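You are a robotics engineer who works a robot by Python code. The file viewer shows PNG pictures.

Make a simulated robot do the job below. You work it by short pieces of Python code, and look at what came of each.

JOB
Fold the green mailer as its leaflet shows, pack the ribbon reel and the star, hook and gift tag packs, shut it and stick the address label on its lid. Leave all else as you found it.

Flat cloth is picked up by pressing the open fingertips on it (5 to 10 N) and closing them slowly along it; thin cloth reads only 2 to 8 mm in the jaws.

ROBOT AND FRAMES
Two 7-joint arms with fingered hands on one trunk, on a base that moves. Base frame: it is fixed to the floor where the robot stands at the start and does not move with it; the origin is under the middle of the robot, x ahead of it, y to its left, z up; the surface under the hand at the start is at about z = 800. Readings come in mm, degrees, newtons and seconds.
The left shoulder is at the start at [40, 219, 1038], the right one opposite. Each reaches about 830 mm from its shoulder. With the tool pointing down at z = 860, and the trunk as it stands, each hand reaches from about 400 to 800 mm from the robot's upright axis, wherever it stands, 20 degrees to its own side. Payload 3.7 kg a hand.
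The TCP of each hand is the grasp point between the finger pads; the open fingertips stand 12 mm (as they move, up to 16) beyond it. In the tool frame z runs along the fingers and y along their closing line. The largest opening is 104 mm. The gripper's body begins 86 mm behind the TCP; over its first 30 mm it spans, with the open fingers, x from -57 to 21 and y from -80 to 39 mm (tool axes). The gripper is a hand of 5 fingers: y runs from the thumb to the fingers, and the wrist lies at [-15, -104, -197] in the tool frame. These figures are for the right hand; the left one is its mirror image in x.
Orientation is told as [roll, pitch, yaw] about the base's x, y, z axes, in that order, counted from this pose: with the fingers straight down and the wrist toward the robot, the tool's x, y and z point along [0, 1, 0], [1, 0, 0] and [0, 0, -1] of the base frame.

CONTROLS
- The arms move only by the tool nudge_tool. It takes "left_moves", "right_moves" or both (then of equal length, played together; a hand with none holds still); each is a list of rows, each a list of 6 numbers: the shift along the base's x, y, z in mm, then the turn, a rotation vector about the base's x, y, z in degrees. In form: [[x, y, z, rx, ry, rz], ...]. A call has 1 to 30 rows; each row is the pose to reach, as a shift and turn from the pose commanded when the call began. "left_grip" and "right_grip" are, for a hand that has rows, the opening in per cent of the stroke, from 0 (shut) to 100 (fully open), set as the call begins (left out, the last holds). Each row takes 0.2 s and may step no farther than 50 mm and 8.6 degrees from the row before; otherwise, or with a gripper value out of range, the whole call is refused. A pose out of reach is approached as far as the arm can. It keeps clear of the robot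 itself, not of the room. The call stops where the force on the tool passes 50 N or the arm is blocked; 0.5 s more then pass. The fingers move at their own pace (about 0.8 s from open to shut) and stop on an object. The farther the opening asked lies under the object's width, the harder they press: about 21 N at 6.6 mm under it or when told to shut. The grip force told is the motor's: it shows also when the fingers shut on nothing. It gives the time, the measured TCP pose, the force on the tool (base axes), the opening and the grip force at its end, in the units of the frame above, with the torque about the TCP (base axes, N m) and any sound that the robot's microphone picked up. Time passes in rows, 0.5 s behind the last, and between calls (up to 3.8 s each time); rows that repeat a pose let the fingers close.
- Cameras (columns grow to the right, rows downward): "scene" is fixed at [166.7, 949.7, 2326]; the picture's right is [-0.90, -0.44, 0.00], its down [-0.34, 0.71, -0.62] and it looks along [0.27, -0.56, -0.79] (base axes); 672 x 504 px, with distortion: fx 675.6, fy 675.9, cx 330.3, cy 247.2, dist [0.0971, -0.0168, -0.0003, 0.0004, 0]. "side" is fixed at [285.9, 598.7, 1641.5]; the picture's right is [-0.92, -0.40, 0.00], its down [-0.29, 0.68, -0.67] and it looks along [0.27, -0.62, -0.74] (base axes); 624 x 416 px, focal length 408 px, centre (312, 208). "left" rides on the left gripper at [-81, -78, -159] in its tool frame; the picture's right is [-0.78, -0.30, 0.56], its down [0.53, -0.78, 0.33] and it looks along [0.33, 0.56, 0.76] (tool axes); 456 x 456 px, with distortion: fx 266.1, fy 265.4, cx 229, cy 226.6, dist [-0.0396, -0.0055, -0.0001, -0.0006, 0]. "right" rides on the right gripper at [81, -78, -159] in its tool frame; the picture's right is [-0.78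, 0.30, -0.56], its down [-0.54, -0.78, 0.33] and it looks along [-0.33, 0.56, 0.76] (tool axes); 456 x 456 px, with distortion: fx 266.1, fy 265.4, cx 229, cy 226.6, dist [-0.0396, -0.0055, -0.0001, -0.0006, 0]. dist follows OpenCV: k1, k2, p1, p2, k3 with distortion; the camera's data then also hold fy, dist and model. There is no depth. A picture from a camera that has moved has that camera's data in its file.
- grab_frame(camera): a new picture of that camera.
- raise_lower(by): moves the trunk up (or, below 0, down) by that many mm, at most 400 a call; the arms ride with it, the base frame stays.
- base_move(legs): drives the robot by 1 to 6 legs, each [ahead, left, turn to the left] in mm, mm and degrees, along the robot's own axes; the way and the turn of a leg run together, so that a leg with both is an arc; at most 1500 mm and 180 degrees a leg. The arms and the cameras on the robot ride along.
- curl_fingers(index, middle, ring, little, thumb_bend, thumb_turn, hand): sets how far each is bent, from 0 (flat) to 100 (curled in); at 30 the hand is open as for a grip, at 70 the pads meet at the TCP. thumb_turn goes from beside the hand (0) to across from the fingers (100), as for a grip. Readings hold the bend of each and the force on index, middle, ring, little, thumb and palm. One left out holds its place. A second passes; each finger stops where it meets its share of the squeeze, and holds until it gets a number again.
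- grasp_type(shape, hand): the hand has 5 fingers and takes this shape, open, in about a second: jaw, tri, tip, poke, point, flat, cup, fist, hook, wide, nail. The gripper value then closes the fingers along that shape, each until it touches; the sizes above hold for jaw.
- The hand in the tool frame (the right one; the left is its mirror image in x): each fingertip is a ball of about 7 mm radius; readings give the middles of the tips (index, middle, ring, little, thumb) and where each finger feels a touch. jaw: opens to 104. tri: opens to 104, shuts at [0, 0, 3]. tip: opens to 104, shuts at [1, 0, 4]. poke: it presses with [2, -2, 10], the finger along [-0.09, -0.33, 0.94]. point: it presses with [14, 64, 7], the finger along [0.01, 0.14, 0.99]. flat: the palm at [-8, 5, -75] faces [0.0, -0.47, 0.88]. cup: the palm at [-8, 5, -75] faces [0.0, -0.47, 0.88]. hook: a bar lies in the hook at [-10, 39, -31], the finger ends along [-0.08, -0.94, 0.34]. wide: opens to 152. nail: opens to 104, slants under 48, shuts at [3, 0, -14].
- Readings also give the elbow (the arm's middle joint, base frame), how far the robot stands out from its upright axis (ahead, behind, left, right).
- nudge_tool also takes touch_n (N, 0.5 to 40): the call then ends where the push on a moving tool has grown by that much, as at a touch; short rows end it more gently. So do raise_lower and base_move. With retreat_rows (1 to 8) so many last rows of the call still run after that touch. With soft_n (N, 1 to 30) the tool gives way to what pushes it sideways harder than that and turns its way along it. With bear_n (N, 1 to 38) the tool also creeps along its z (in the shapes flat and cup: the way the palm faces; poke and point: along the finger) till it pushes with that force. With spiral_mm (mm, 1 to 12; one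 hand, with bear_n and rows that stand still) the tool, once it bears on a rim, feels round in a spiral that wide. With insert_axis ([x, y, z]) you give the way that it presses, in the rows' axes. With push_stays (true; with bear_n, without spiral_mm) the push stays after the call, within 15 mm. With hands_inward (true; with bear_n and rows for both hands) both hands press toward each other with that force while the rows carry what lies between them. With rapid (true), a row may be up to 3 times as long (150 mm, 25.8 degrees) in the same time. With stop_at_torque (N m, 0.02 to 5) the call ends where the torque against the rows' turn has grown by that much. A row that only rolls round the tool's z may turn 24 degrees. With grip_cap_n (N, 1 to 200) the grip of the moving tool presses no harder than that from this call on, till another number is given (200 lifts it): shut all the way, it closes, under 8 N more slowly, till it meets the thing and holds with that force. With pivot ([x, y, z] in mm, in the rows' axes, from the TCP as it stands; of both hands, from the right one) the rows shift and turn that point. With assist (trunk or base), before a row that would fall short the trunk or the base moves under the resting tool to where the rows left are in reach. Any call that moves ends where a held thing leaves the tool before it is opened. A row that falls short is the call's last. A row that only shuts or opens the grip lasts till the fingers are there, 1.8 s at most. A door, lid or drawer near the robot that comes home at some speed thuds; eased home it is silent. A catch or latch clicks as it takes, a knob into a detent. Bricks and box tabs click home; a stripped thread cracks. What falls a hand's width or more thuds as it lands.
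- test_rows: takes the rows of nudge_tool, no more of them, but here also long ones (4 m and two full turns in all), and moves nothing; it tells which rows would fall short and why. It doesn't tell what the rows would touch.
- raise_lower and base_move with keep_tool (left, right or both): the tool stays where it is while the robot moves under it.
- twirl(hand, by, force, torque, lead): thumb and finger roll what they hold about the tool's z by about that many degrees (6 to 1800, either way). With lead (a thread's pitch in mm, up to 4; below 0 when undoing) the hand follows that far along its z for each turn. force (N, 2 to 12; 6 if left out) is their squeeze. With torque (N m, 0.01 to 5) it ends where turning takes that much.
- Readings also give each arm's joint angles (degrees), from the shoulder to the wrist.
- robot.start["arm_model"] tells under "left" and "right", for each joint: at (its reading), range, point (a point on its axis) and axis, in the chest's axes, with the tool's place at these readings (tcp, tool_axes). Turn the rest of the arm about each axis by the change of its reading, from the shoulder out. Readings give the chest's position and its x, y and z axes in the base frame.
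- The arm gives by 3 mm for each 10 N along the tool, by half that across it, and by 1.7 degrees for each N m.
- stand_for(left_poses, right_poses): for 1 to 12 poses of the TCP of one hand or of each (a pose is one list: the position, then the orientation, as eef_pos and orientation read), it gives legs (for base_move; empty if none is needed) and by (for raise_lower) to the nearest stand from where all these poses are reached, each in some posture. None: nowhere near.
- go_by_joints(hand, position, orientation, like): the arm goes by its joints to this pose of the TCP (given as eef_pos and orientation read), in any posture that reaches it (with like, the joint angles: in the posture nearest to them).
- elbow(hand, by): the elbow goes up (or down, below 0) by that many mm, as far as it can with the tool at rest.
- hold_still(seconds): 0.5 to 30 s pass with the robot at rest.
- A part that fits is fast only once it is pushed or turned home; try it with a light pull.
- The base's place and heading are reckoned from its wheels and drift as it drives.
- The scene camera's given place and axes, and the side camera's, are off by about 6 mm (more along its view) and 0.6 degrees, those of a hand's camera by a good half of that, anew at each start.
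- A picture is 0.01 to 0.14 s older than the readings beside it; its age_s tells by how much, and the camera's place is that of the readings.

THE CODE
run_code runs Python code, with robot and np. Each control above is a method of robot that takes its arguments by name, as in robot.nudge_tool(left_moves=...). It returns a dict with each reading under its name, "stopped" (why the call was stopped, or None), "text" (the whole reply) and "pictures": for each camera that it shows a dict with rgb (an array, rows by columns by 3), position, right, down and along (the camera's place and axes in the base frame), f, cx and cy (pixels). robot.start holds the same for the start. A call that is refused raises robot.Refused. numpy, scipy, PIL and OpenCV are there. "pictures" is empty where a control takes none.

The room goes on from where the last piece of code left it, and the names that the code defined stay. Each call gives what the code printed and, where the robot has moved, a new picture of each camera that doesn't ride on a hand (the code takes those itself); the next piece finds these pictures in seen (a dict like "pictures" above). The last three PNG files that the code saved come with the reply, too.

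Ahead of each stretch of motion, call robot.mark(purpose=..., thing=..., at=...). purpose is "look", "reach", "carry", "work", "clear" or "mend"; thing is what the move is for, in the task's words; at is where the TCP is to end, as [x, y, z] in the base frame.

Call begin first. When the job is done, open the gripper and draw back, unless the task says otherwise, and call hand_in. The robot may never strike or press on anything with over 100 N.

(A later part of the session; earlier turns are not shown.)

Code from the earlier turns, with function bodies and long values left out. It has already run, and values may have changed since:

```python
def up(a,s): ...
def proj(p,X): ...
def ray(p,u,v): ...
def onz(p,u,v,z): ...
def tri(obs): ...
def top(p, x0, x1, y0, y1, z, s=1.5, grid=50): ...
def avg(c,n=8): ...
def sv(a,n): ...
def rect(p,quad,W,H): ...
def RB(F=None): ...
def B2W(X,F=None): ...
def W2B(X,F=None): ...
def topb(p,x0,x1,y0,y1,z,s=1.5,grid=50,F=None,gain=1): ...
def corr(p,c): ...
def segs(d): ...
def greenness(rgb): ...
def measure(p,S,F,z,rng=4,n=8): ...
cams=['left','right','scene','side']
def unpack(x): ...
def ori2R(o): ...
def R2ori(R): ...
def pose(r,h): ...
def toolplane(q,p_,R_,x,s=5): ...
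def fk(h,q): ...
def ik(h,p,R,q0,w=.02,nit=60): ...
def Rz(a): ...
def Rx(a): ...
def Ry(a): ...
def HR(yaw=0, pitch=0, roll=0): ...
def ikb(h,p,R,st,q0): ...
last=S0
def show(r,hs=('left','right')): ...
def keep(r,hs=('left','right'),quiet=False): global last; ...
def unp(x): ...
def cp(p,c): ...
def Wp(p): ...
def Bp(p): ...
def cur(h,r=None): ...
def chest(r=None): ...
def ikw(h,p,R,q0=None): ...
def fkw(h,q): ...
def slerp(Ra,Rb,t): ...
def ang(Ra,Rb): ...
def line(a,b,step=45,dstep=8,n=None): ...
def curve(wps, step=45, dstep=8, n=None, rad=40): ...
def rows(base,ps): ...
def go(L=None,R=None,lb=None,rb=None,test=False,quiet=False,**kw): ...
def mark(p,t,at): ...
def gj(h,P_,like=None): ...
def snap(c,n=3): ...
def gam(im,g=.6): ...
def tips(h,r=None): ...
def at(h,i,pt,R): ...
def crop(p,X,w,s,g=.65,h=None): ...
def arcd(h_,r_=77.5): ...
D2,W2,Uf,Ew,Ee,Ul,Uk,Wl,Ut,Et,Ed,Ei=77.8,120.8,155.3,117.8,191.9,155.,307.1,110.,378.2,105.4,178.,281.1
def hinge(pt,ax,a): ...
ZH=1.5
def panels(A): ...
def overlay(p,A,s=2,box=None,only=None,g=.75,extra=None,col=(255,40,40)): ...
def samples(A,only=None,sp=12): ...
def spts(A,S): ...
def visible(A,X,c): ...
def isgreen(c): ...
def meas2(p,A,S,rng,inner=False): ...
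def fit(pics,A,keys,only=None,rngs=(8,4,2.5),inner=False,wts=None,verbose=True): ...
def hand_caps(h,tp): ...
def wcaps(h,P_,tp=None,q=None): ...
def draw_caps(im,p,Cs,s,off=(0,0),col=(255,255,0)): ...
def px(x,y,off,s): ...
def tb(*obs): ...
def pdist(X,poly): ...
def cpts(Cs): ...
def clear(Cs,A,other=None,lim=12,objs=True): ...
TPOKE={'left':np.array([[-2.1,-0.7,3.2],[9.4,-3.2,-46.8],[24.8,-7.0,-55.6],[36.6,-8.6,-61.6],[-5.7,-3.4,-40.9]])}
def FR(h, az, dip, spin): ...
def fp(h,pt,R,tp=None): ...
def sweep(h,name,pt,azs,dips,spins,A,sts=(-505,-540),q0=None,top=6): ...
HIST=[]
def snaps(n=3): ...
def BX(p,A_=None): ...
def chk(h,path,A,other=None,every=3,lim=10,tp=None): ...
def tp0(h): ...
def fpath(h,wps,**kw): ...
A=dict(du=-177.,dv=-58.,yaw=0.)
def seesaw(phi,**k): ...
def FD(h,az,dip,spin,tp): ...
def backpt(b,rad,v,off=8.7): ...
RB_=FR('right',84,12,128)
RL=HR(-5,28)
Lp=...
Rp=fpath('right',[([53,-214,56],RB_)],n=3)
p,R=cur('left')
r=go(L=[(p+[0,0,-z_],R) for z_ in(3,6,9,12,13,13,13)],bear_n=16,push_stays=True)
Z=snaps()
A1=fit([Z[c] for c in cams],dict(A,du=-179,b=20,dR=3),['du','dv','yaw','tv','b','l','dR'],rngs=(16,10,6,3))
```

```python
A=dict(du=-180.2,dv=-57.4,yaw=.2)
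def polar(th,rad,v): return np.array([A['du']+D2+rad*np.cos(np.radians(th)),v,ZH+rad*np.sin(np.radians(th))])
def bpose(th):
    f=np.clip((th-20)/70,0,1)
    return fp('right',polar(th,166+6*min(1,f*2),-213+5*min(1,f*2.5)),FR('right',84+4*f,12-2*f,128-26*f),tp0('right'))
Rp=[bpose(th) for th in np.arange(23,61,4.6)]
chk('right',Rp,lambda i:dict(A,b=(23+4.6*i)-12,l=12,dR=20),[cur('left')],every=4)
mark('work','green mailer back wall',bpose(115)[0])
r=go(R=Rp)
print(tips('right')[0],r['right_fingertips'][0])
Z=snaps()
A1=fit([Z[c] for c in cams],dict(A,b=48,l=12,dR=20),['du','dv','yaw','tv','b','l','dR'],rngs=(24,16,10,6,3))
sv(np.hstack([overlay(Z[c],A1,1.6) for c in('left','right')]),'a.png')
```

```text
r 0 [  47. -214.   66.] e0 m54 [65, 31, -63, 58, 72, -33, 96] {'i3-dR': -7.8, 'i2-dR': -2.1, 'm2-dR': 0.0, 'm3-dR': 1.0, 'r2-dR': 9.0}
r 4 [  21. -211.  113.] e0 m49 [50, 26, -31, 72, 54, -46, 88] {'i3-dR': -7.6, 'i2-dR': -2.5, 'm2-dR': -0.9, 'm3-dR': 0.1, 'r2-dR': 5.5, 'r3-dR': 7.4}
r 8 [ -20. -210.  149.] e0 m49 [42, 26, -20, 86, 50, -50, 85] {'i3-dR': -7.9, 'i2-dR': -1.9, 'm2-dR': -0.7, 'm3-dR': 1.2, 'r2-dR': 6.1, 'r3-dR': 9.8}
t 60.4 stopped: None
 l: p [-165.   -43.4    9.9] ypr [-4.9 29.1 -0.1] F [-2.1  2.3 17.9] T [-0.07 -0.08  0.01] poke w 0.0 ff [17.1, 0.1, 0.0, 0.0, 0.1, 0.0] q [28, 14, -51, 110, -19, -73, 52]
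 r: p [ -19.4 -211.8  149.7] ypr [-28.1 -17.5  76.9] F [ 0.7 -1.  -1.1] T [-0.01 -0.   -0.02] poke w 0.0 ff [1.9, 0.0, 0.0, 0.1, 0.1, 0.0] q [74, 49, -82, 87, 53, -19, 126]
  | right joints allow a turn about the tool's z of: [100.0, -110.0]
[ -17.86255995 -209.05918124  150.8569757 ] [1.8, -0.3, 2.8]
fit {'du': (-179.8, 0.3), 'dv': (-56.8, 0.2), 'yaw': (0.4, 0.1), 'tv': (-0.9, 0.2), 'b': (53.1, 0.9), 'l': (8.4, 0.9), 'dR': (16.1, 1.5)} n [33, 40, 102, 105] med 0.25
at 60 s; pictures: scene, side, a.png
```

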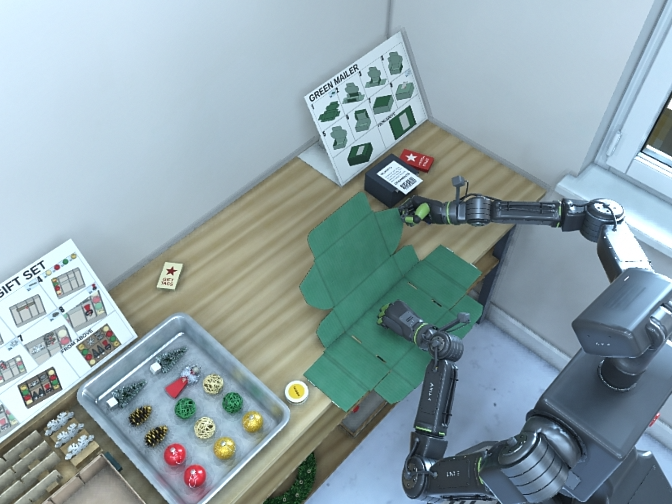

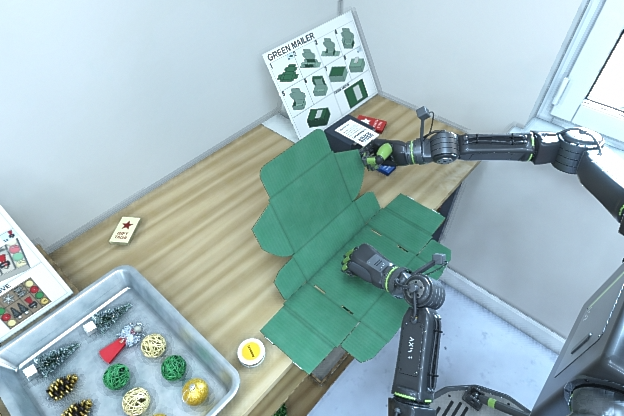

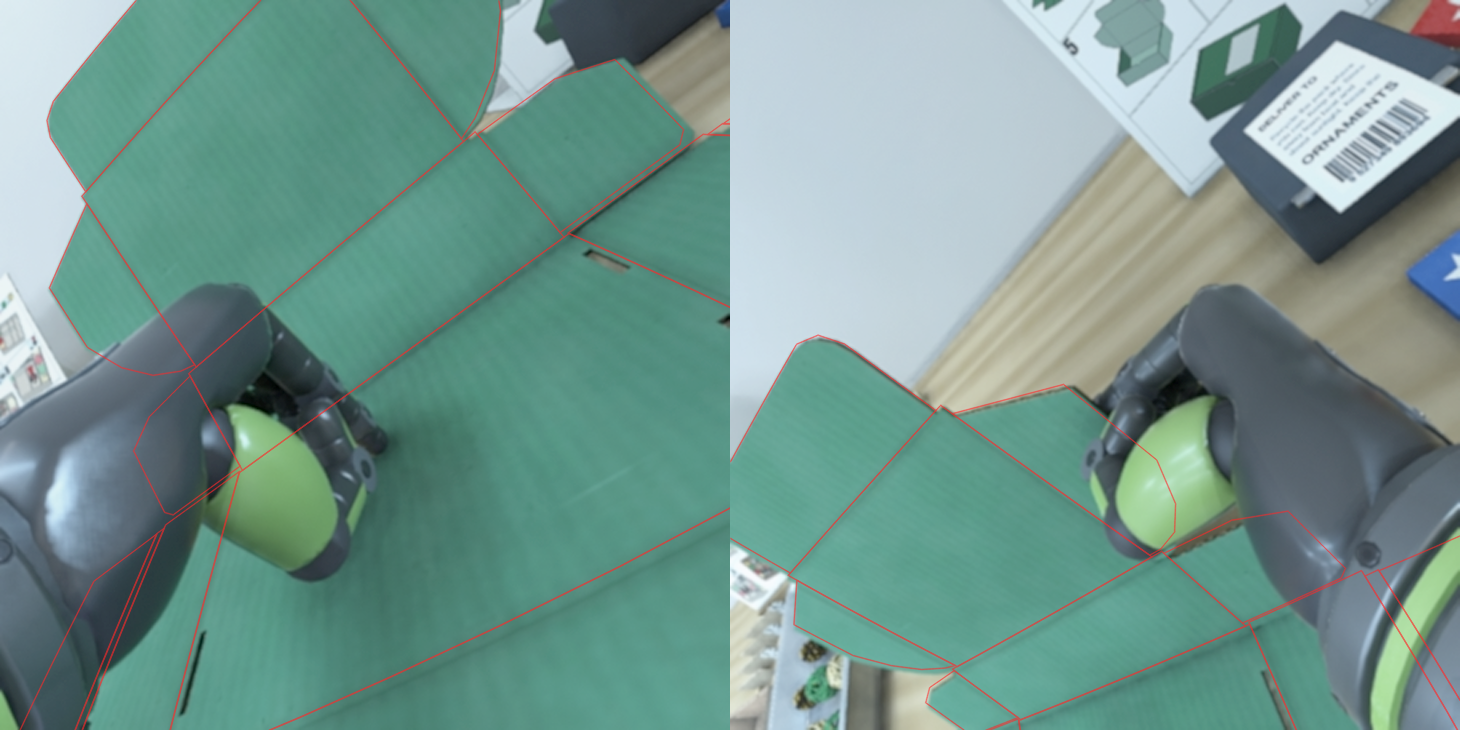

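```python
Rp=[bpose(th) for th in np.linspace(65,110.5,10)]
chk('right',Rp,lambda i:dict(A,b=(65+5.05*i)-7,l=9,dR=16),[cur('left')],every=4)
r=go(R=Rp)
print(tips('right')[0],r['right_fingertips'][0])
Z=snaps()
A1=fit([Z[c] for c in cams],dict(A,b=104,l=9,dR=16),['du','dv','yaw','tv','b','l','dR'],rngs=(24,16,10,6,3))
Rp=[bpose(th) for th in np.linspace(106,87,5)]
r=go(R=Rp)
print(tips('right')[0],r['right_fingertips'][0])
Z=snaps()
A1=fit([Z[c] for c in cams],dict(A,b=90,l=0,dR=3),['du','dv','yaw','tv','b','l','dR'],rngs=(24,16,10,6,3))
sv(np.hstack([overlay(Z[c],A1,1.6) for c in('left','right')]),'a.png')
sv(overlay(Z['side'],A1,3,(170,100,470,396)),'b.png')
```

```text
r 0 [ -31. -211.  156.] e0 m55 [51, 42, -45, 89, 55, -34, 102] {'m2-dR': -4.1, 'i3-dR': -3.2, 'm3-dR': -3.1, 'r2-dR': 3.8, 'i2-dR': 4.0, 't3-dR': 5.0, 'r3-dR': 5.7}
r 4 [ -89. -211.  172.] e0 m40 [29, 30, -13, 104, 51, -46, 82] {'m2-dR': -3.6, 'i3-dR': -3.3, 'm3-dR': -2.6, 't3-dR': 2.7, 'i2-dR': 5.1, 'r2-dR': 5.4, 't2-dR': 6.8}
r 8 [-149. -211.  166.] e0 m28 [17, 29, -6, 116, 50, -49, 82] {'i3-dR': -3.4, 'm2-dR': -3.3, 'm3-dR': -2.3, 't3-dR': -1.5, 't2-dR': 2.6, 'i2-dR': 5.6, 'r2-dR': 6.9}
r 9 [-164. -211.  161.] e0 m25 [14, 29, -4, 119, 49, -49, 82] {'i3-dR': -3.4, 'm2-dR': -3.3, 't3-dR': -2.9, 'm3-dR': -2.3, 't2-dR': 1.1, 'i2-dR': 5.7, 'r2-dR': 7.3}
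t 62.8 stopped: None
 l: p [-164.8  -43.4    9.8] ypr [-4.9 29.3 -0. ] F [ 0.9  1.  16.4] T [-0.07 -0.1   0.02] poke w 0.0 ff [15.9, 0.1, 0.0, 0.0, 0.0, 0.0] q [28, 14, -51, 110, -19, -73, 52]
 r: p [-165.5 -210.7  161.4] ypr [-23.6  -8.   81.7] F [ 0.4 -1.6  1.2] T [-0.01 -0.03  0.  ] poke w 0.0 ff [1.5, 1.6, 0.0, 0.0, 0.1, 0.0] q [41, 64, -53, 120, 17, -23, 146]
  | right joints allow a turn about the tool's z of: [160.0, -360.0]
[-160.56816082 -208.65388366  162.05017487] [1.7, 3.6, 3.6]
fit {'du': (-168.2, 0.3), 'dv': (-57.5, 0.3), 'yaw': (1.6, 0.1), 'tv': (-2.8, 0.4), 'b': (109.0, 0.5), 'l': (2.1, 0.3), 'dR': (-180.7, 0.5)} n [3, 45, 53, 274] med 0.37
t 64.3 stopped: None
 l: p [-164.1  -45.7   10.1] ypr [-4.8 29.3  0. ] F [-0.2  1.5 15.9] T [-0.05 -0.15  0.  ] poke w 0.0 ff [16.2, 0.0, 0.0, 0.1, 0.0, 0.0] q [28, 14, -51, 110, -19, -73, 52]
 r: p [ -96.4 -212.8  172.4] ypr [-23.4  -8.8  81.8] F [ 0.5 -4.4  1.2] T [-0.07  0.01  0.03] poke w 0.0 ff [1.2, 4.3, 0.1, 0.1, 0.0, 0.0] q [58, 58, -65, 106, 30, -18, 137]
  | right joints allow a turn about the tool's z of: [160.0, -360.0]
[ -95.52790668 -209.5333641   173.63514515] [1.6, -0.7, 3.1]
fit {'du': (-180.0, 0.3), 'dv': (-57.1, 0.3), 'yaw': (0.3, 0.1), 'tv': (-0.2, 0.3), 'b': (84.0, 0.5), 'l': (6.3, 0.6), 'dR': (9.0, 0.8)} n [10, 36, 103, 110] med 0.28
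at 64 s; pictures: scene, side, a.png, b.png
```

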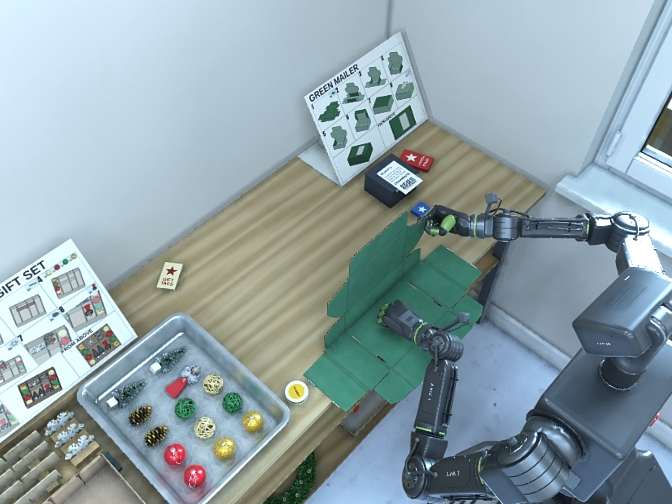

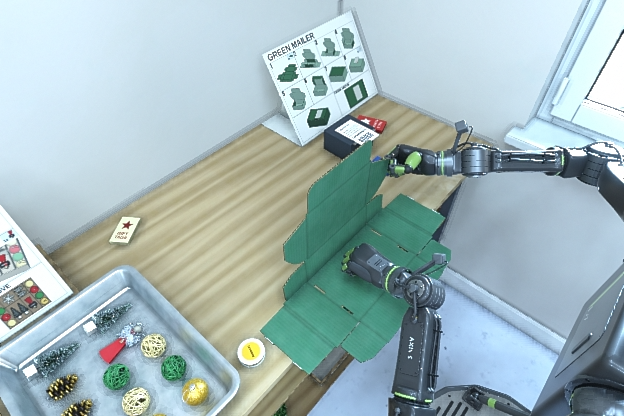

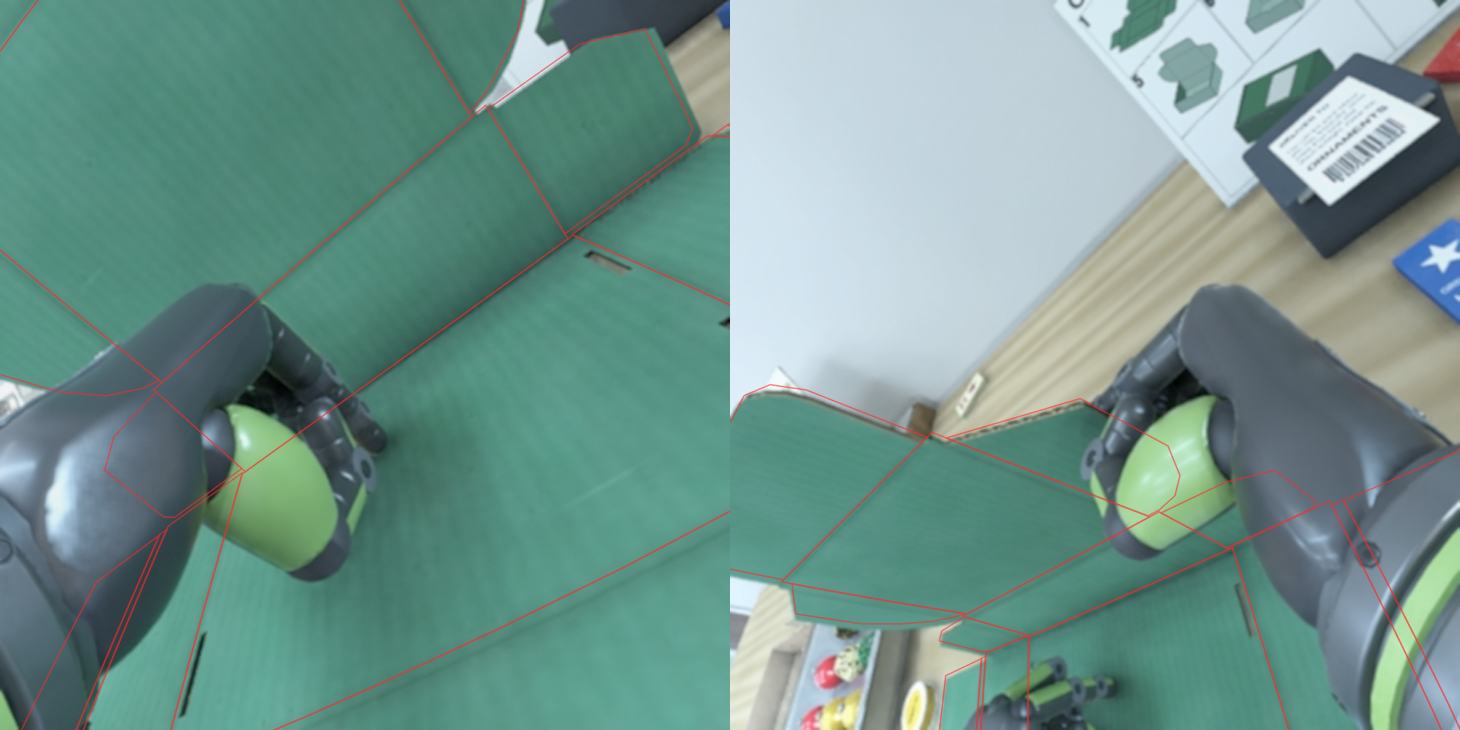

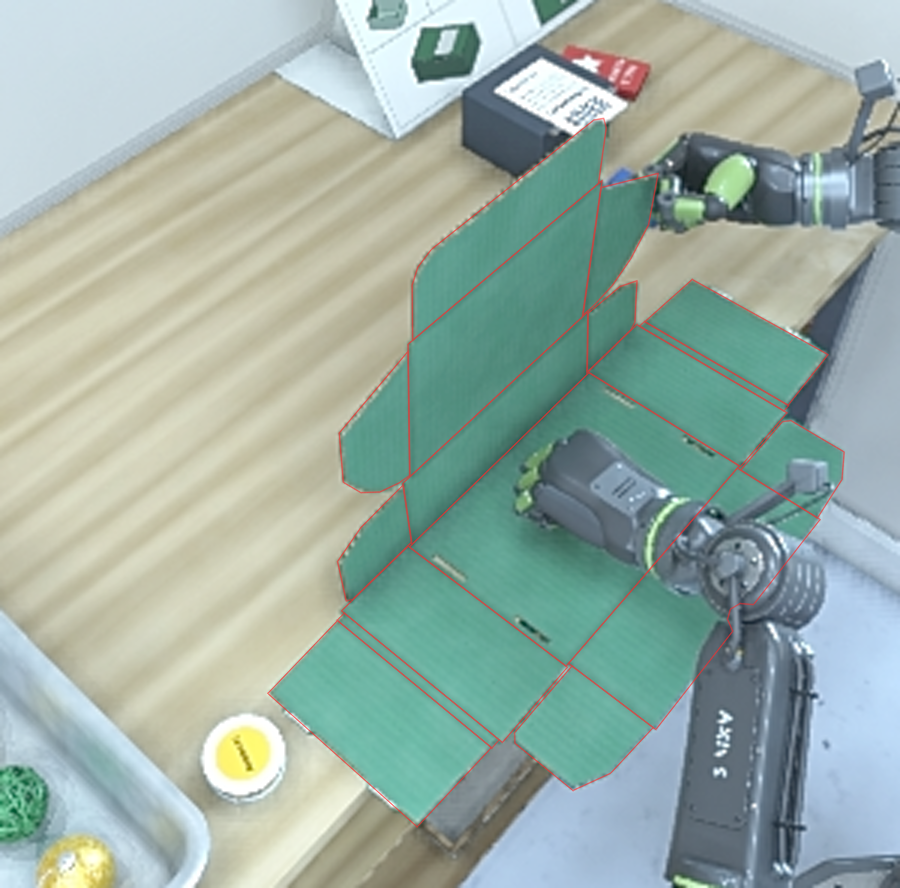

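```python
A=dict(du=-180.,dv=-57.2,yaw=.3)
Zp=HIST[-2][1]
Ap=fit([Zp[c] for c in cams],dict(A,b=103,l=9,dR=14),['b','l'],rngs=(12,8,5,3))
sv(np.hstack([overlay(Zp['side'],Ap,2.3,(170,100,470,396))[:680],overlay(Zp['right'],Ap,1.5)[:680]]),'b.png')
def bpose(th):
    f=np.clip((th-20)/70,0,1)
    return fp('right',polar(th,172,-213),FR('right',84+4*f,12-2*f,128-26*f),tp0('right'))
r=go(R=[bpose(th) for th in (84,79,75,72,72,72)])
print(tips('right')[0],r['right_fingertips'][0])
Z=snaps()
A1=fit([Z[c] for c in cams],dict(A,b=72,l=3,dR=5),['b','l','dR'],rngs=(24,16,10,6,3))
sv(np.hstack([overlay(Z[c],A1,1.6) for c in('left','right')]),'a.png')
```

```text
fit {'b': (102.1, 0.3), 'l': (12.1, 0.4)} n [4, 48, 65, 228] med 0.5
t 66.8 stopped: None
 l: p [-163.8  -45.6    9.6] ypr [-4.8 29.2 -0.1] F [ 1.2  1.7 16.3] T [-0.09 -0.1  -0.01] poke w 0.0 ff [16.3, 0.0, 0.0, 0.1, 0.1, 0.0] q [28, 13, -51, 111, -19, -73, 52]
 r: p [ -50.1 -213.4  162.3] ypr [-26.  -13.4  79. ] F [ 0.4 -1.1 -0.1] T [-0.01  0.03 -0.02] poke w 0.0 ff [1.0, 0.9, 0.0, 0.0, 0.0, 0.0] q [70, 53, -77, 95, 42, -19, 132]
  | right joints allow a turn about the tool's z of: [120.0, -120.0]
[ -48.22729928 -210.11575877  163.79287301] [2.2, -0.1, 3.4]
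fit {'b': (69.3, 0.5), 'l': (4.5, 0.7), 'dR': (9.1, 0.9)} n [16, 43, 102, 106] med 0.27
at 67 s; pictures: scene, side, b.png, a.png
```

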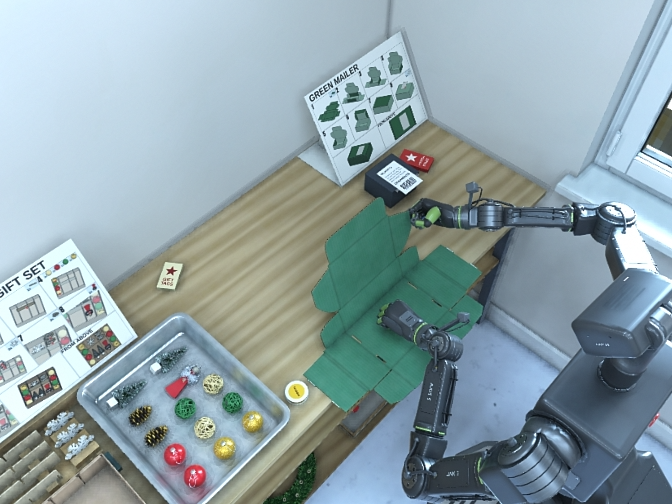

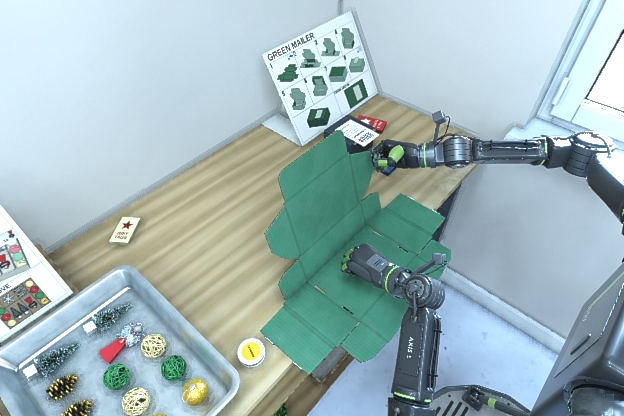

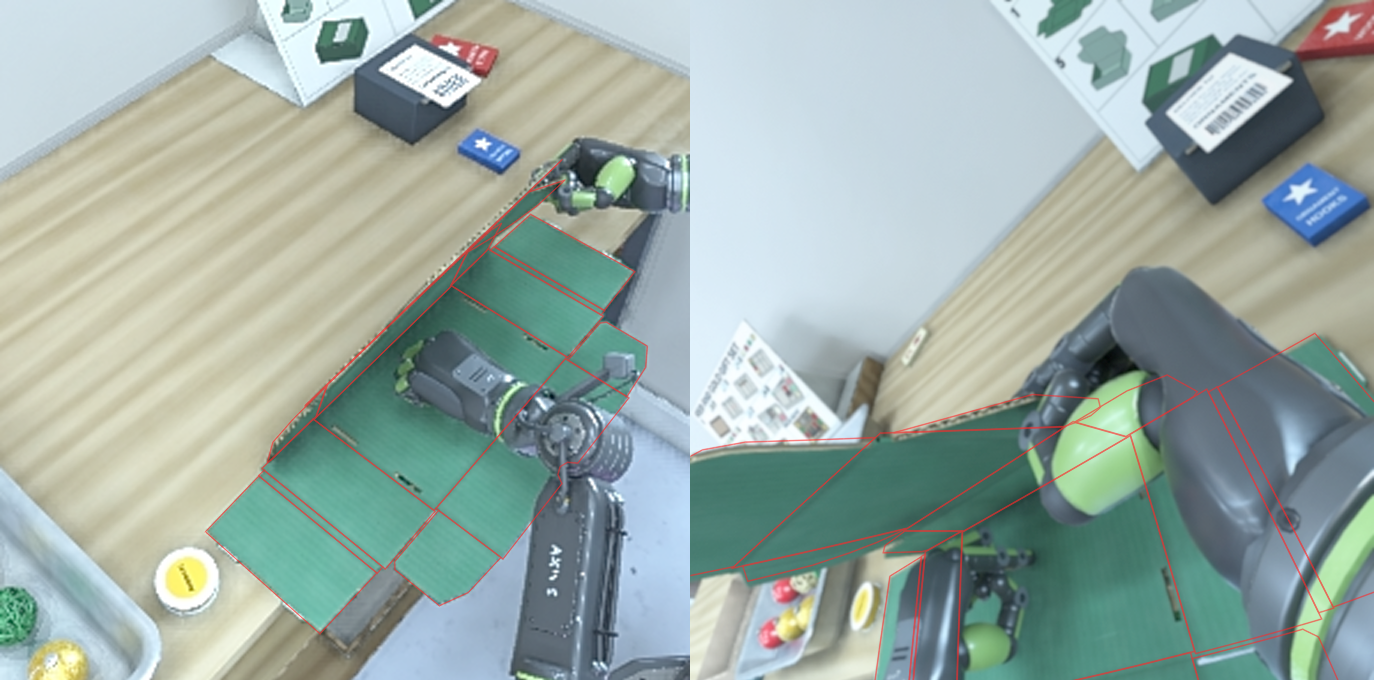

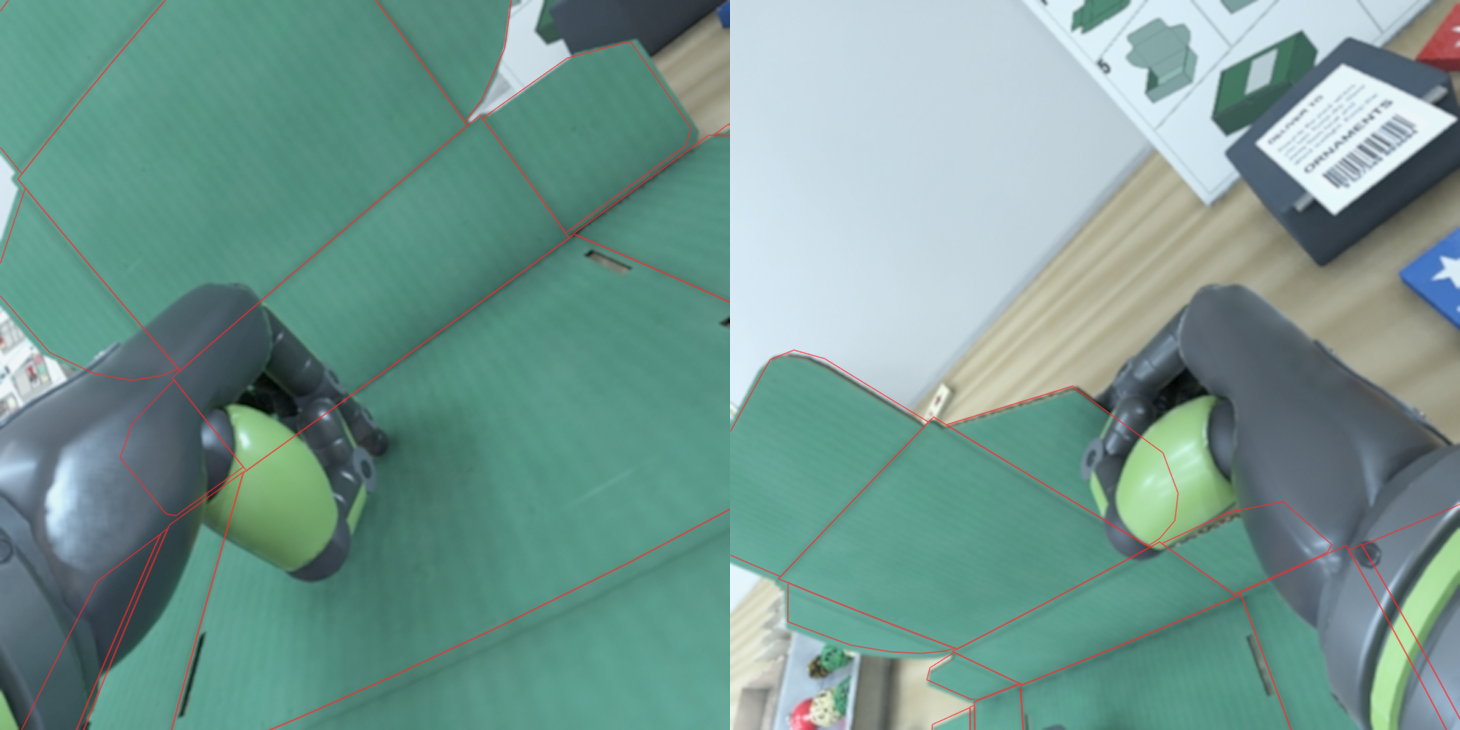

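```python
for i in range(3):
    r=keep(robot.hold_still(seconds=2),quiet=True)
    print(r['t'],np.round(np.array(r['right_ft_force'])@RB(),2),r['right_finger forces'],r['right_fingertips'][0])
print(r['text'][-900:])
```

```text
68.8 [ 0.34 -0.41 -0.9 ] [1.0, 0.6, 0.1, 0.1, 0.0, 0.0] [2.9, -1.8, 3.2]
70.8 [ 0.12 -0.38 -0.6 ] [0.3, 1.0, 0.1, 0.0, 0.0, 0.0] [3.0, -2.6, 2.2]
72.8 [ 0.47 -0.48 -0.4 ] [0.5, 0.4, 0.0, 0.0, 0.0, 0.1] [3.2, -0.1, 2.9]

right_eef_pos: [479.6, -155.3, 962.5]
right_orientation: [79.0, 13.3, -44.0]
right_ft_force: [0.3, -0.6, -0.4]
right_mean force: [0.17, -1.43, -0.07]
right_ft_torque: [0.0, 0.04, 0.03]
right_gripper_width: 0.0
right_gripper_force: 0.1
right_shape: poke
right_bend: [71.0, 93.0, 95.0, 96.0, 100.0, 100.0]
right_finger forces: [0.5, 0.4, 0.0, 0.0, 0.0, 0.1]
right_fingertips: [[3.2, -0.1, 2.9], [-8.4, -3.5, -47.1], [-25.2, -7.2, -54.8], [-37.4, -8.3, -61.8], [6.0, -3.4, -41.1]]
right_touch: [[4.0, 0.1, -16.5], [-9.0, 2.2, -24.1], -, -, -]
right_joint angles: [70.3, 53.5, -77.0, 95.2, 42.0, -18.6, 132.3]
right_elbow: [-1.9, -321.5, 1024.8]
trunk travel left (down, up): [-327.0, 145.0]
robot x, y, heading: [-83.5, 190.6, -18.4]
stands out: [668.0, 387.0, 345.0, 535.0]
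chest position: [-81.3, 188.8, 1088.0]
chest axes: [[0.9494, -0.314, 0.0005], [0.3139, 0.9494, 0.0013], [-0.0009, -0.001, 1.0]]
at 73 s; pictures: scene, side
```

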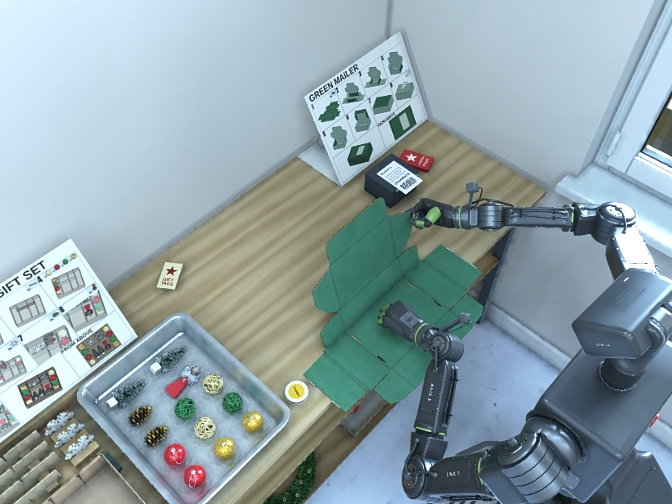

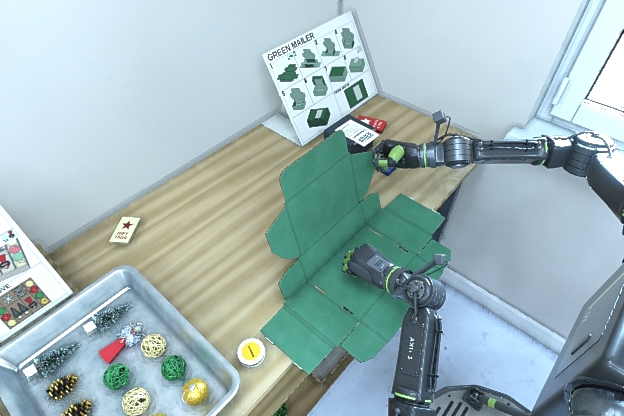

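```python
def bpose(th):
    f=np.clip((th-20)/70,0,1)
    return fp('right',polar(th,172,-214.5),FR('right',84+4*f,12-2*f,128-26*f),TPOKE['right'][0])
r=go(R=[bpose(th) for th in (67,62,57,52)])
print(tips('right')[0],r['right_fingertips'][0])
Z=snaps()
A1=fit([Z[c] for c in cams],dict(A,b=54,l=2,dR=4),['b','l','dR'],rngs=(24,16,10,6,3))
print(clear(wcaps('right',cur('right')),A1))
```

```text
t 74.1 stopped: None
 l: p [-167.1  -45.     8.4] ypr [-5.  29.1 -0.3] F [-4.3 -0.3 14.9] T [-0.04 -0.09 -0.03] poke w 0.0 ff [15.1, 0.0, 0.0, 0.0, 0.0, 0.1] q [28, 13, -51, 111, -19, -74, 51]
 r: p [   2.7 -218.3  135.8] ypr [-29.7 -20.3  75.3] F [ 0.5  0.1 -0.9] T [ 0.03 -0.01 -0.01] poke w 0.0 ff [0.3, 0.1, 0.1, 0.0, 0.1, 0.0] q [80, 45, -89, 79, 65, -17, 119]
  | right joints allow a turn about the tool's z of: [80.0, -90.0]
[   5.31783639 -215.26347178  136.73333547] [2.1, 0.4, 3.5]
fit {'b': (51.0, 0.8), 'l': (2.9, 1.2), 'dR': (6.9, 1.6)} n [35, 35, 100, 112] med 0.25
{'i3-dR': 0.4, 'm2-dR': 2.4, 'i2-dR': 3.3, 'm3-dR': 3.4, 'r2-dR': 8.7, 'r3-dR': 9.7, 't3-dR': 9.7}
at 74 s; pictures: scene, side
```

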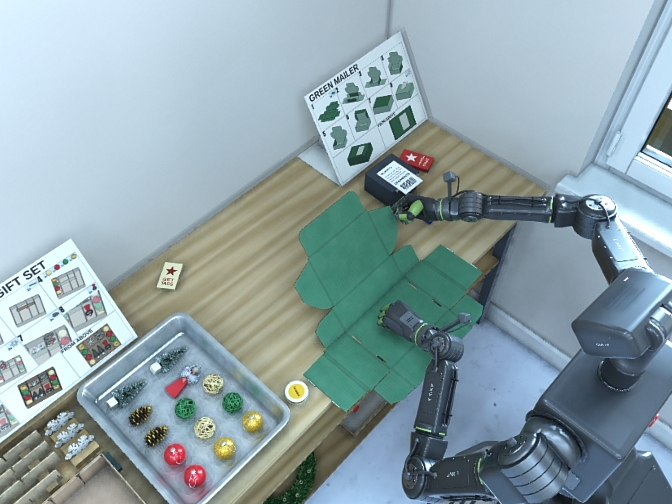

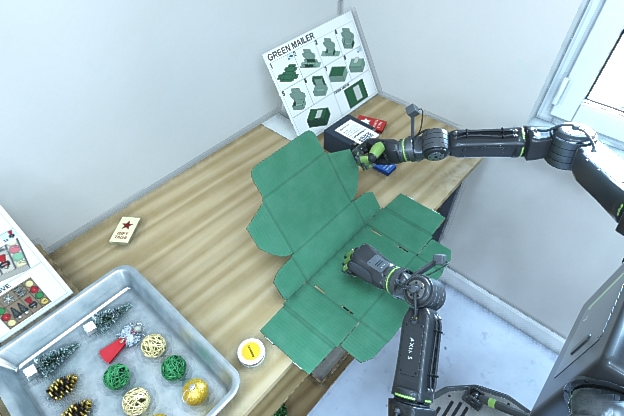

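```python
A=dict(A,b=51,l=3,dR=6)
p,R=cur('left')
Lp=curve([(p,R),(p+[-3,0,20],R),(np.array([-235,-40,10.]),HR(-3,19))],step=25,rad=15)
chk('left',Lp,A,every=1)
mark('reach','green mailer: hold the base down',[-250,-40,-50])
r=go(Lp,quiet=True)
r=keep(robot.grasp_type(shape='flat',hand='left'));print(r['left_fingertips'],r['left_bend'])
TFLAT={'left':np.array(r['left_fingertips'])};TFLAT['right']=TFLAT['left']*[-1,1,1]
for pt in(10,14,18):
  for roll in(0,):
    P_=fp('left',BX([20,10,9]),HR(0,pt,roll),TFLAT['left'][1]);q,e,m,pts=ikw('left',*P_)
    print(pt,P_[0].round(),round(e),round(m),q.round(),(TFLAT['left']@P_[1].T+P_[0])[:,2].round(1),clear(wcaps('left',P_,q=q),A,lim=20))
    print([(b,clear(wcaps('left',P_,q=q),dict(A,b=b,l=12),lim=0)) for b in(140,150,160)])
Z=snaps();A1=fit([Z[c] for c in cams],A,['du','dv','yaw','b','l','dR'],rngs=(10,6,3))
```

```text
l 0 [-175.  -45.   25.] e0 m30 [28, 12, -49, 114, -18, -77, 48] {}
l 1 [-195.  -43.   21.] e0 m28 [25, 10, -47, 116, -18, -81, 45] {'i3-base': 9.5}
l 2 [-215.  -42.   16.] e0 m25 [22, 8, -46, 119, -18, -85, 42] {'i3-base': 3.6, 'i3-table': 6.3}
l 3 [-235.  -40.   10.] e0 m23 [19, 6, -44, 121, -20, -88, 39] {'i3-base': -2.3}
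t 76.2 stopped: None
 l: p [-231.4  -39.7    0.5] ypr [-2.8 17.7  0.3] F [-0.7  0.5 -0.3] T [-0.03  0.01  0.  ] flat w 0.0 ff [0.1, 0.0, 0.0, 0.0, 0.1, 0.0] q [25, 12, -51, 120, -15, -91, 48]
 r: p [   6.3 -217.6  134.3] ypr [-29.8 -20.6  75.2] F [ 0.4 -0.6  0.4] T [ 0.01 -0.02  0.  ] poke w 0.0 ff [0.0, 0.5, 0.1, 0.0, 0.0, 0.1] q [80, 45, -89, 79, 64, -17, 120]
[[-9.5, 91.0, -17.8], [10.8, 99.8, -13.7], [31.7, 90.0, -15.7], [55.4, 64.7, -26.6], [-44.3, 55.7, -47.8]] [4.0, 5.0, 7.0, 18.0, 34.0, 6.0]
10 [-256.  -58.  -22.] 0 20 [ 18.   2. -46. 117. -19. -95.  41.] [11.5  9.   9.3 15.6 34.9] {'m3-base': -0.7, 'r3-base': -0.4, 'i3-base': 1.8, 'm3-table': 2.0, 'r3-table': 2.3, 'i3-table': 4.5, 'l3-base': 5.9}
[(140, {'wrist-t': -23.1, 'cuff-t': -14.3, 'fore-t': -8.5, 'm3-base': -0.7, 'r3-base': -0.4}), (150, {'cuff-t': -38.1, 'cuff-l': -22.8, 'palm-l': -11.0, 'wrist-t': -10.8, 'palm-t': -8.1, 'fore-t': -6.2, 'r1-l': -6.0}), (160, {'t1-l': -18.1, 'l2-l': -9.1, 'i2-l': -8.7, 'r2-l': -8.6, 'm2-l': -8.5, 't3-l': -8.2, 'l3-l': -8.1})]
14 [-254.  -58.  -28.] 0 25 [ 15.   3. -47. 117. -24. -90.  42.] [10.8  9.   8.6 13.  31.4] {'r3-base': -1.1, 'm3-base': -0.7, 'i3-base': 1.1, 'r3-table': 1.6, 'm3-table': 2.0, 'l3-base': 3.3, 'i3-table': 3.8}
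[(140, {'wrist-t': -9.8, 'r3-base': -1.1, 'm3-base': -0.7}), (150, {'cuff-t': -35.4, 'wrist-t': -22.0, 'cam-t': -19.2, 'cuff-l': -17.7, 'fore-t': -7.6, 'palm-l': -3.9, 'r3-base': -1.1}), (160, {'t1-l': -19.1, 'r2-l': -9.1, 'i2-l': -8.9, 'm2-l': -8.7, 'l2-l': -8.7, 'cuff-t': -8.6, 't3-l': -6.8})]
18 [-251.  -58.  -35.] 0 27 [ 13.   4. -48. 116. -28. -84.  45.] [10.2  9.   7.9 10.4 27.8] {'t2-f': -3.2, 't1-f': -3.0, 'r3-base': -1.8, 'm3-base': -0.7, 'i3-base': 0.5, 'l3-base': 0.7, 'r3-table': 0.9}
[(140, {'t2-f': -3.2, 't1-f': -3.0, 'r3-base': -1.8, 'm3-base': -0.7}), (150, {'cuff-t': -27.8, 'wrist-t': -26.0, 'cam-t': -14.5, 'fore-t': -11.5, 'cuff-l': -8.0, 't2-f': -3.2, 't1-f': -3.0}), (160, {'cuff-t': -21.5, 't1-l': -18.2, 'cuff-l': -15.1, 'i1-l': -9.5, 'i2-l': -9.0, 'r1-l': -9.0, 'm2-l': -8.5})]
fit {'du': (-193.4, 0.3), 'dv': (-55.4, 0.3), 'yaw': (-2.5, 0.1), 'b': (49.1, 0.8), 'l': (-1.7, 1.1), 'dR': (5.4, 1.9)} n [34, 33, 99, 114] med 0.5
at 76 s; pictures: scene, side
```

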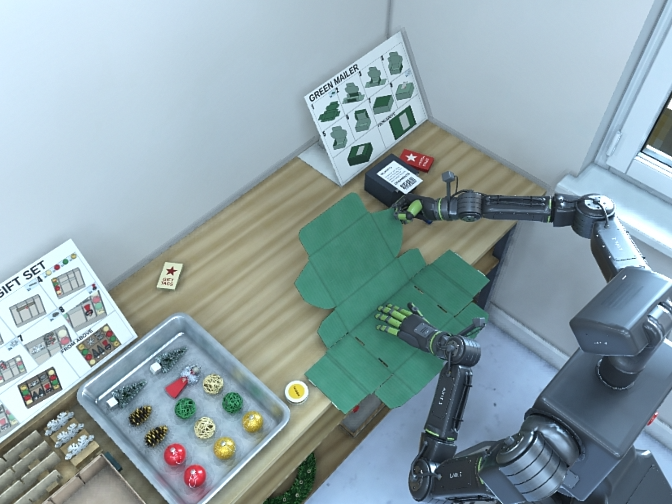

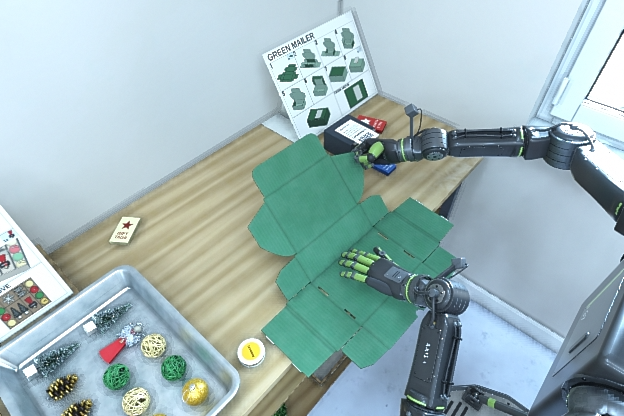

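```python
A=fit([Z[c] for c in cams],A1,['du','dv','yaw','b','l','dR'],rngs=(10,6,3))
print(fit([Z['left'],Z['right']],A,['du','dv','yaw']))
sv(np.hstack([overlay(Z[c],A,1.6) for c in('left','right')]),'a.png')
def sdist(pt,poly):
    nn=np.cross(poly[1]-poly[0],poly[2]-poly[1]);nn/=np.linalg.norm(nn);return (pt-poly[0])@nn
def solve_b(pt,A_,key='b',pan='dR',lo=0,hi=185,off=8.3):
    bs=np.arange(lo,hi,.5);best=None
    for b in bs[::-1]:
        if pdist(pt[None],panels({**A_,key:b})[pan])[0]<=off: return b
    return None
A2=dict(du=-173,dv=-56,yaw=0)
TH=[52,70,90,110,125,140,155]
tab=dict(az=[86,87,88,88,88,88,88],dip=[11,11,10,12,22,35,45],spin=[116,110,105,110,120,115,105],rad=[172,174,178,180,180,178,175],v=[-157,-155,-155,-154,-152,-145,-138])
def bpose(th,A_):
    g={k:np.interp(th,TH,v) for k,v in tab.items()}
    pt=BX([D2+g['rad']*np.cos(np.radians(th)),g['v'],ZH+g['rad']*np.sin(np.radians(th))],A_)
    return fp('right',pt,Rz(A_['yaw'])@FR('right',g['az'],g['dip'],g['spin'])),pt
Lflat=fp('left',BX([22,0,9],A2),HR(0,15),TFLAT['left'][1]);q,e,m,pts=ikw('left',*Lflat);Lh=wcaps('left',Lflat,q=q)
q=last['right_joint angles']
for th in range(60,161,10):
    P_,pt=bpose(th,A2);f=np.interp(th,[50,100,160],[.3,1,1.2]);Ai=dict(A2,l=12*f,dR=17*f);b=solve_b(pt,Ai);Ai['b']=b
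    q,e,m,pts=ikw('right',*P_,q)
    print(th,b,round(e),round(m),q.round().astype(int).tolist(),clear(wcaps('right',P_,q=q),Ai,Lh,lim=4),{k:v for k,v in clear(Lh,Ai,lim=0).items() if 'base' not in k})
```

```text
fit {'du': (-193.4, 0.3), 'dv': (-55.4, 0.3), 'yaw': (-2.5, 0.1), 'b': (49.2, 0.8), 'l': (-1.8, 1.1), 'dR': (5.4, 1.9)} n [34, 34, 99, 114] med 0.52
fit {'du': (-196.5, 0.5), 'dv': (-59.9, 0.8), 'yaw': (-1.8, 0.2)} n [35, 35] med 0.38
{'du': -196.50809219848153, 'dv': -59.86399100811614, 'yaw': -1.7702343473517907, 'b': 49.169780290681494, 'l': -1.7500267081724985, 'dR': 5.394229237518032}
60 57.5 0 60 [57, 42, -52, 84, 59, -32, 102] {'i3-dR': -2.3, 'm2-dR': 0.3, 'm3-dR': 1.3, 'i2-dR': 3.2} {}
70 66.0 0 52 [46, 39, -35, 92, 55, -39, 96] {'i3-dR': -2.0, 'm2-dR': -0.1, 'm3-dR': 0.9} {}
80 74.5 0 45 [37, 36, -23, 99, 52, -44, 91] {'i3-dR': -1.5, 'm2-dR': 0.5, 'm3-dR': 1.5} {}
90 83.0 0 38 [30, 34, -15, 106, 52, -47, 87] {'i3-dR': -0.9, 'm2-dR': 1.3, 't3-dR': 1.6, 'm3-dR': 2.3, 't2-dR': 2.7} {}
100 91.5 0 30 [25, 32, -10, 114, 49, -54, 90] {'t3-dR': -2.3, 't2-dR': -1.4, 'i3-dR': -0.4, 'm2-dR': 1.6, 'm3-dR': 2.6} {}
110 101.0 0 23 [21, 32, -7, 121, 47, -60, 92] {'t2-dR': -4.2, 't3-dR': -3.6, 'i3-dR': -0.5, 'm2-dR': 1.2, 'm3-dR': 2.2} {}
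120 110.5 0 17 [22, 37, -11, 127, 43, -70, 102] {'t2-dR': -3.1, 't3-dR': -1.3, 'i3-dR': -0.8, 'm2-dR': 0.1, 'm3-dR': 1.1} {}
130 120.5 0 11 [22, 42, -16, 133, 39, -75, 106] {'t2-dR': -0.5, 'i3-dR': -0.4, 'm2-dR': 1.2, 't3-dR': 1.3, 'm3-dR': 2.2} {}
140 131.0 0 6 [19, 43, -19, 138, 31, -76, 103] {'i3-dR': 0.7, 'r2-dR': 2.6, 't2-dR': 3.0, 'r3-dR': 3.6} {}
150 141.0 0 4 [11, 41, -19, 140, 23, -71, 94] {'i3-dR': 0.1} {'wrist-t': -17.8, 'cuff-t': -6.9, 'fore-t': -3.3}
160 151.0 0 4 [3, 38, -18, 140, 17, -66, 86] {'i3-dR': 0.3} {'cuff-t': -35.9, 'cuff-l': -22.4, 'wrist-t': -15.6, 'palm-l': -8.6, 'cam-t': -8.3, 'fore-t': -5.5, 'palm-t': -5.4}
at 76 s; pictures: a.png
```

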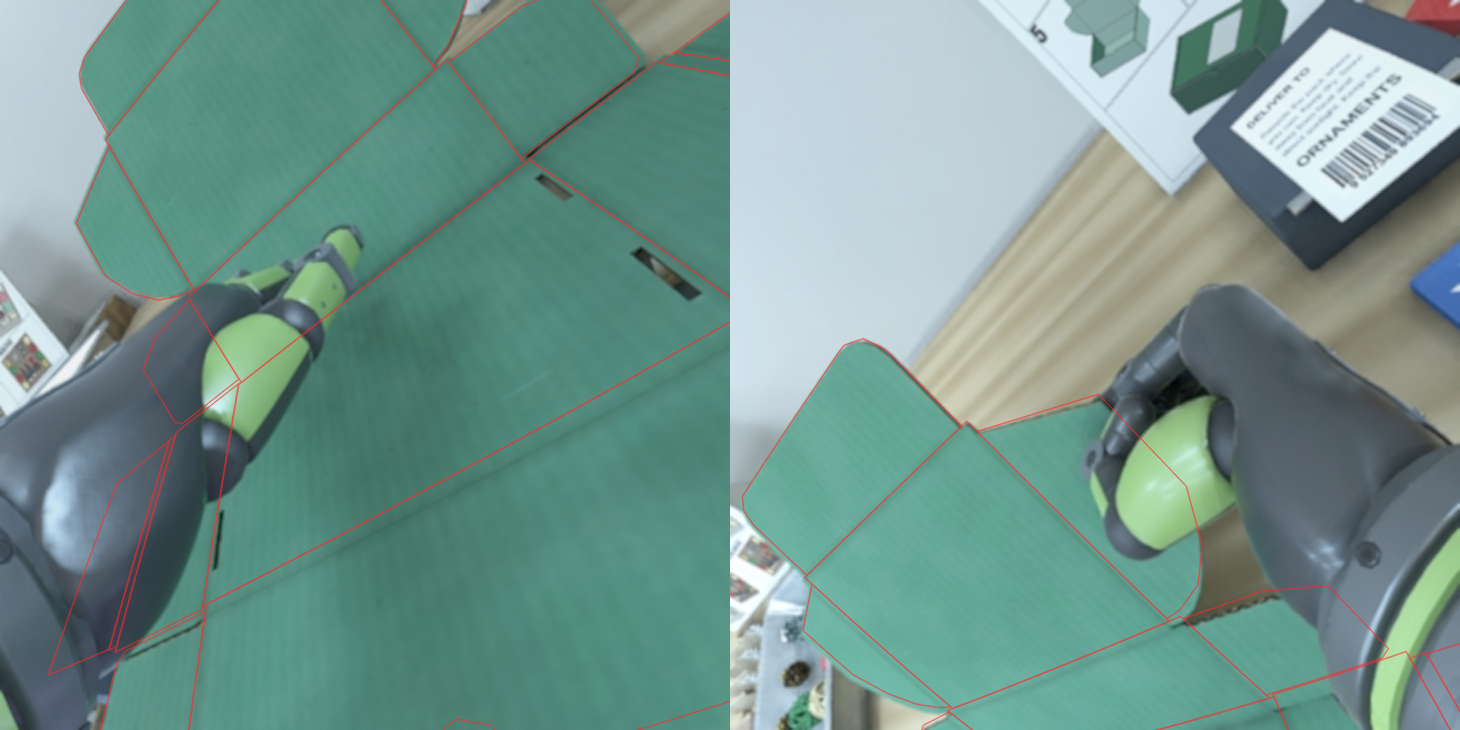

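```python
tab['az']=[86,87,88,90,95,100,102];tab['spin']=[116,110,104,108,122,122,118]
def fpi(h,i,wps,**kw):
    tp=np.array(last[h+'_fingertips'][i]); return curve([cur(h)]+[fp(h,p,R,tp) for p,R in wps],**kw)
RLf=HR(0,14)
L1=fpi('left',1,[([-126,-92,15],RLf)],n=4)
L2=line(L1[-1],(L1[-1][0]+[29,0,0],RLf),n=5)
pR,RR_=cur('right')
R1=[(pR+[0,-2,0],RR_)]*5+line((pR+[0,-2,0],RR_),(pR+[26,1,0],RR_),n=4)
chk('left',L1+L2[:1],A,every=1)
mark('mend','green mailer: back onto the table',L2[-1][0])
r=go(L1+L2,R1);print(tips('left')[1],tips('right')[0])
Z=snaps()
A=fit([Z[c] for c in cams],dict(A,du=-172,yaw=-.5),['du','dv','yaw','b','l','dR'],rngs=(20,12,6,3))
Ah=fit([Z['left'],Z['right']],A,['du','dv','yaw'])
```

```text
l 0 [-228.  -55.   -5.] e0 m26 [21, 5, -47, 116, -19, -89, 43] {}
l 1 [-225.  -71.  -11.] e0 m26 [22, 3, -49, 113, -20, -89, 44] {}
l 2 [-223.  -87.  -17.] e0 m24 [25, 1, -51, 109, -20, -90, 48] {}
l 3 [-220. -103.  -22.] e0 m23 [28, 0, -54, 105, -19, -91, 51] {'r3-base': 4.9, 'm3-base': 5.3, 'i3-base': 7.1, 'm3-b': 7.3, 'r3-table': 7.6, 'm3-table': 8.0, 'l3-base': 9.3}
l 4 [-214. -103.  -22.] e0 m24 [30, 1, -55, 104, -17, -91, 53] {'m3-b': 3.0, 'r3-base': 4.9, 'm3-base': 5.3, 'i3-base': 7.1, 'r3-table': 7.6, 'm3-table': 8.0, 'l3-base': 9.3}
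t 79.4 stopped: None
 l: p [-191.1 -102.2  -22.6] ypr [-0.1 14.  -0. ] F [-0.6  0.3  0.3] T [ 0.03 -0.03  0.  ] flat w 0.0 ff [0.1, 0.7, 0.0, 0.1, 0.0, 0.0] q [30, 0, -52, 101, -16, -88, 51]
 r: p [  28.5 -218.4  135.4] ypr [-29.8 -20.6  75.2] F [ 0.4  0.  -0.1] T [-0.04 -0.01  0.03] poke w 0.0 ff [0.5, 0.0, 0.0, 0.0, 0.0, 0.0] q [83, 41, -93, 71, 78, -14, 108]
  | left joints allow a turn about the tool's z of: [230.0, -20.0]
  | right joints allow a turn about the tool's z of: [70.0, -80.0]
[-93.19853846 -91.09109871  23.25006423] [  31.44529118 -216.11085371  135.44445201]
fit {'du': (-179.6, 0.2), 'dv': (-54.6, 0.3), 'yaw': (-1.3, 0.1), 'b': (46.5, 0.6), 'l': (-1.1, 0.8), 'dR': (5.4, 1.5)} n [25, 30, 99, 115] med 0.26
fit {'du': (-181.6, 0.5), 'dv': (-56.6, 0.6), 'yaw': (-1.0, 0.2)} n [25, 29] med 0.25
at 79 s; pictures: scene, side
```

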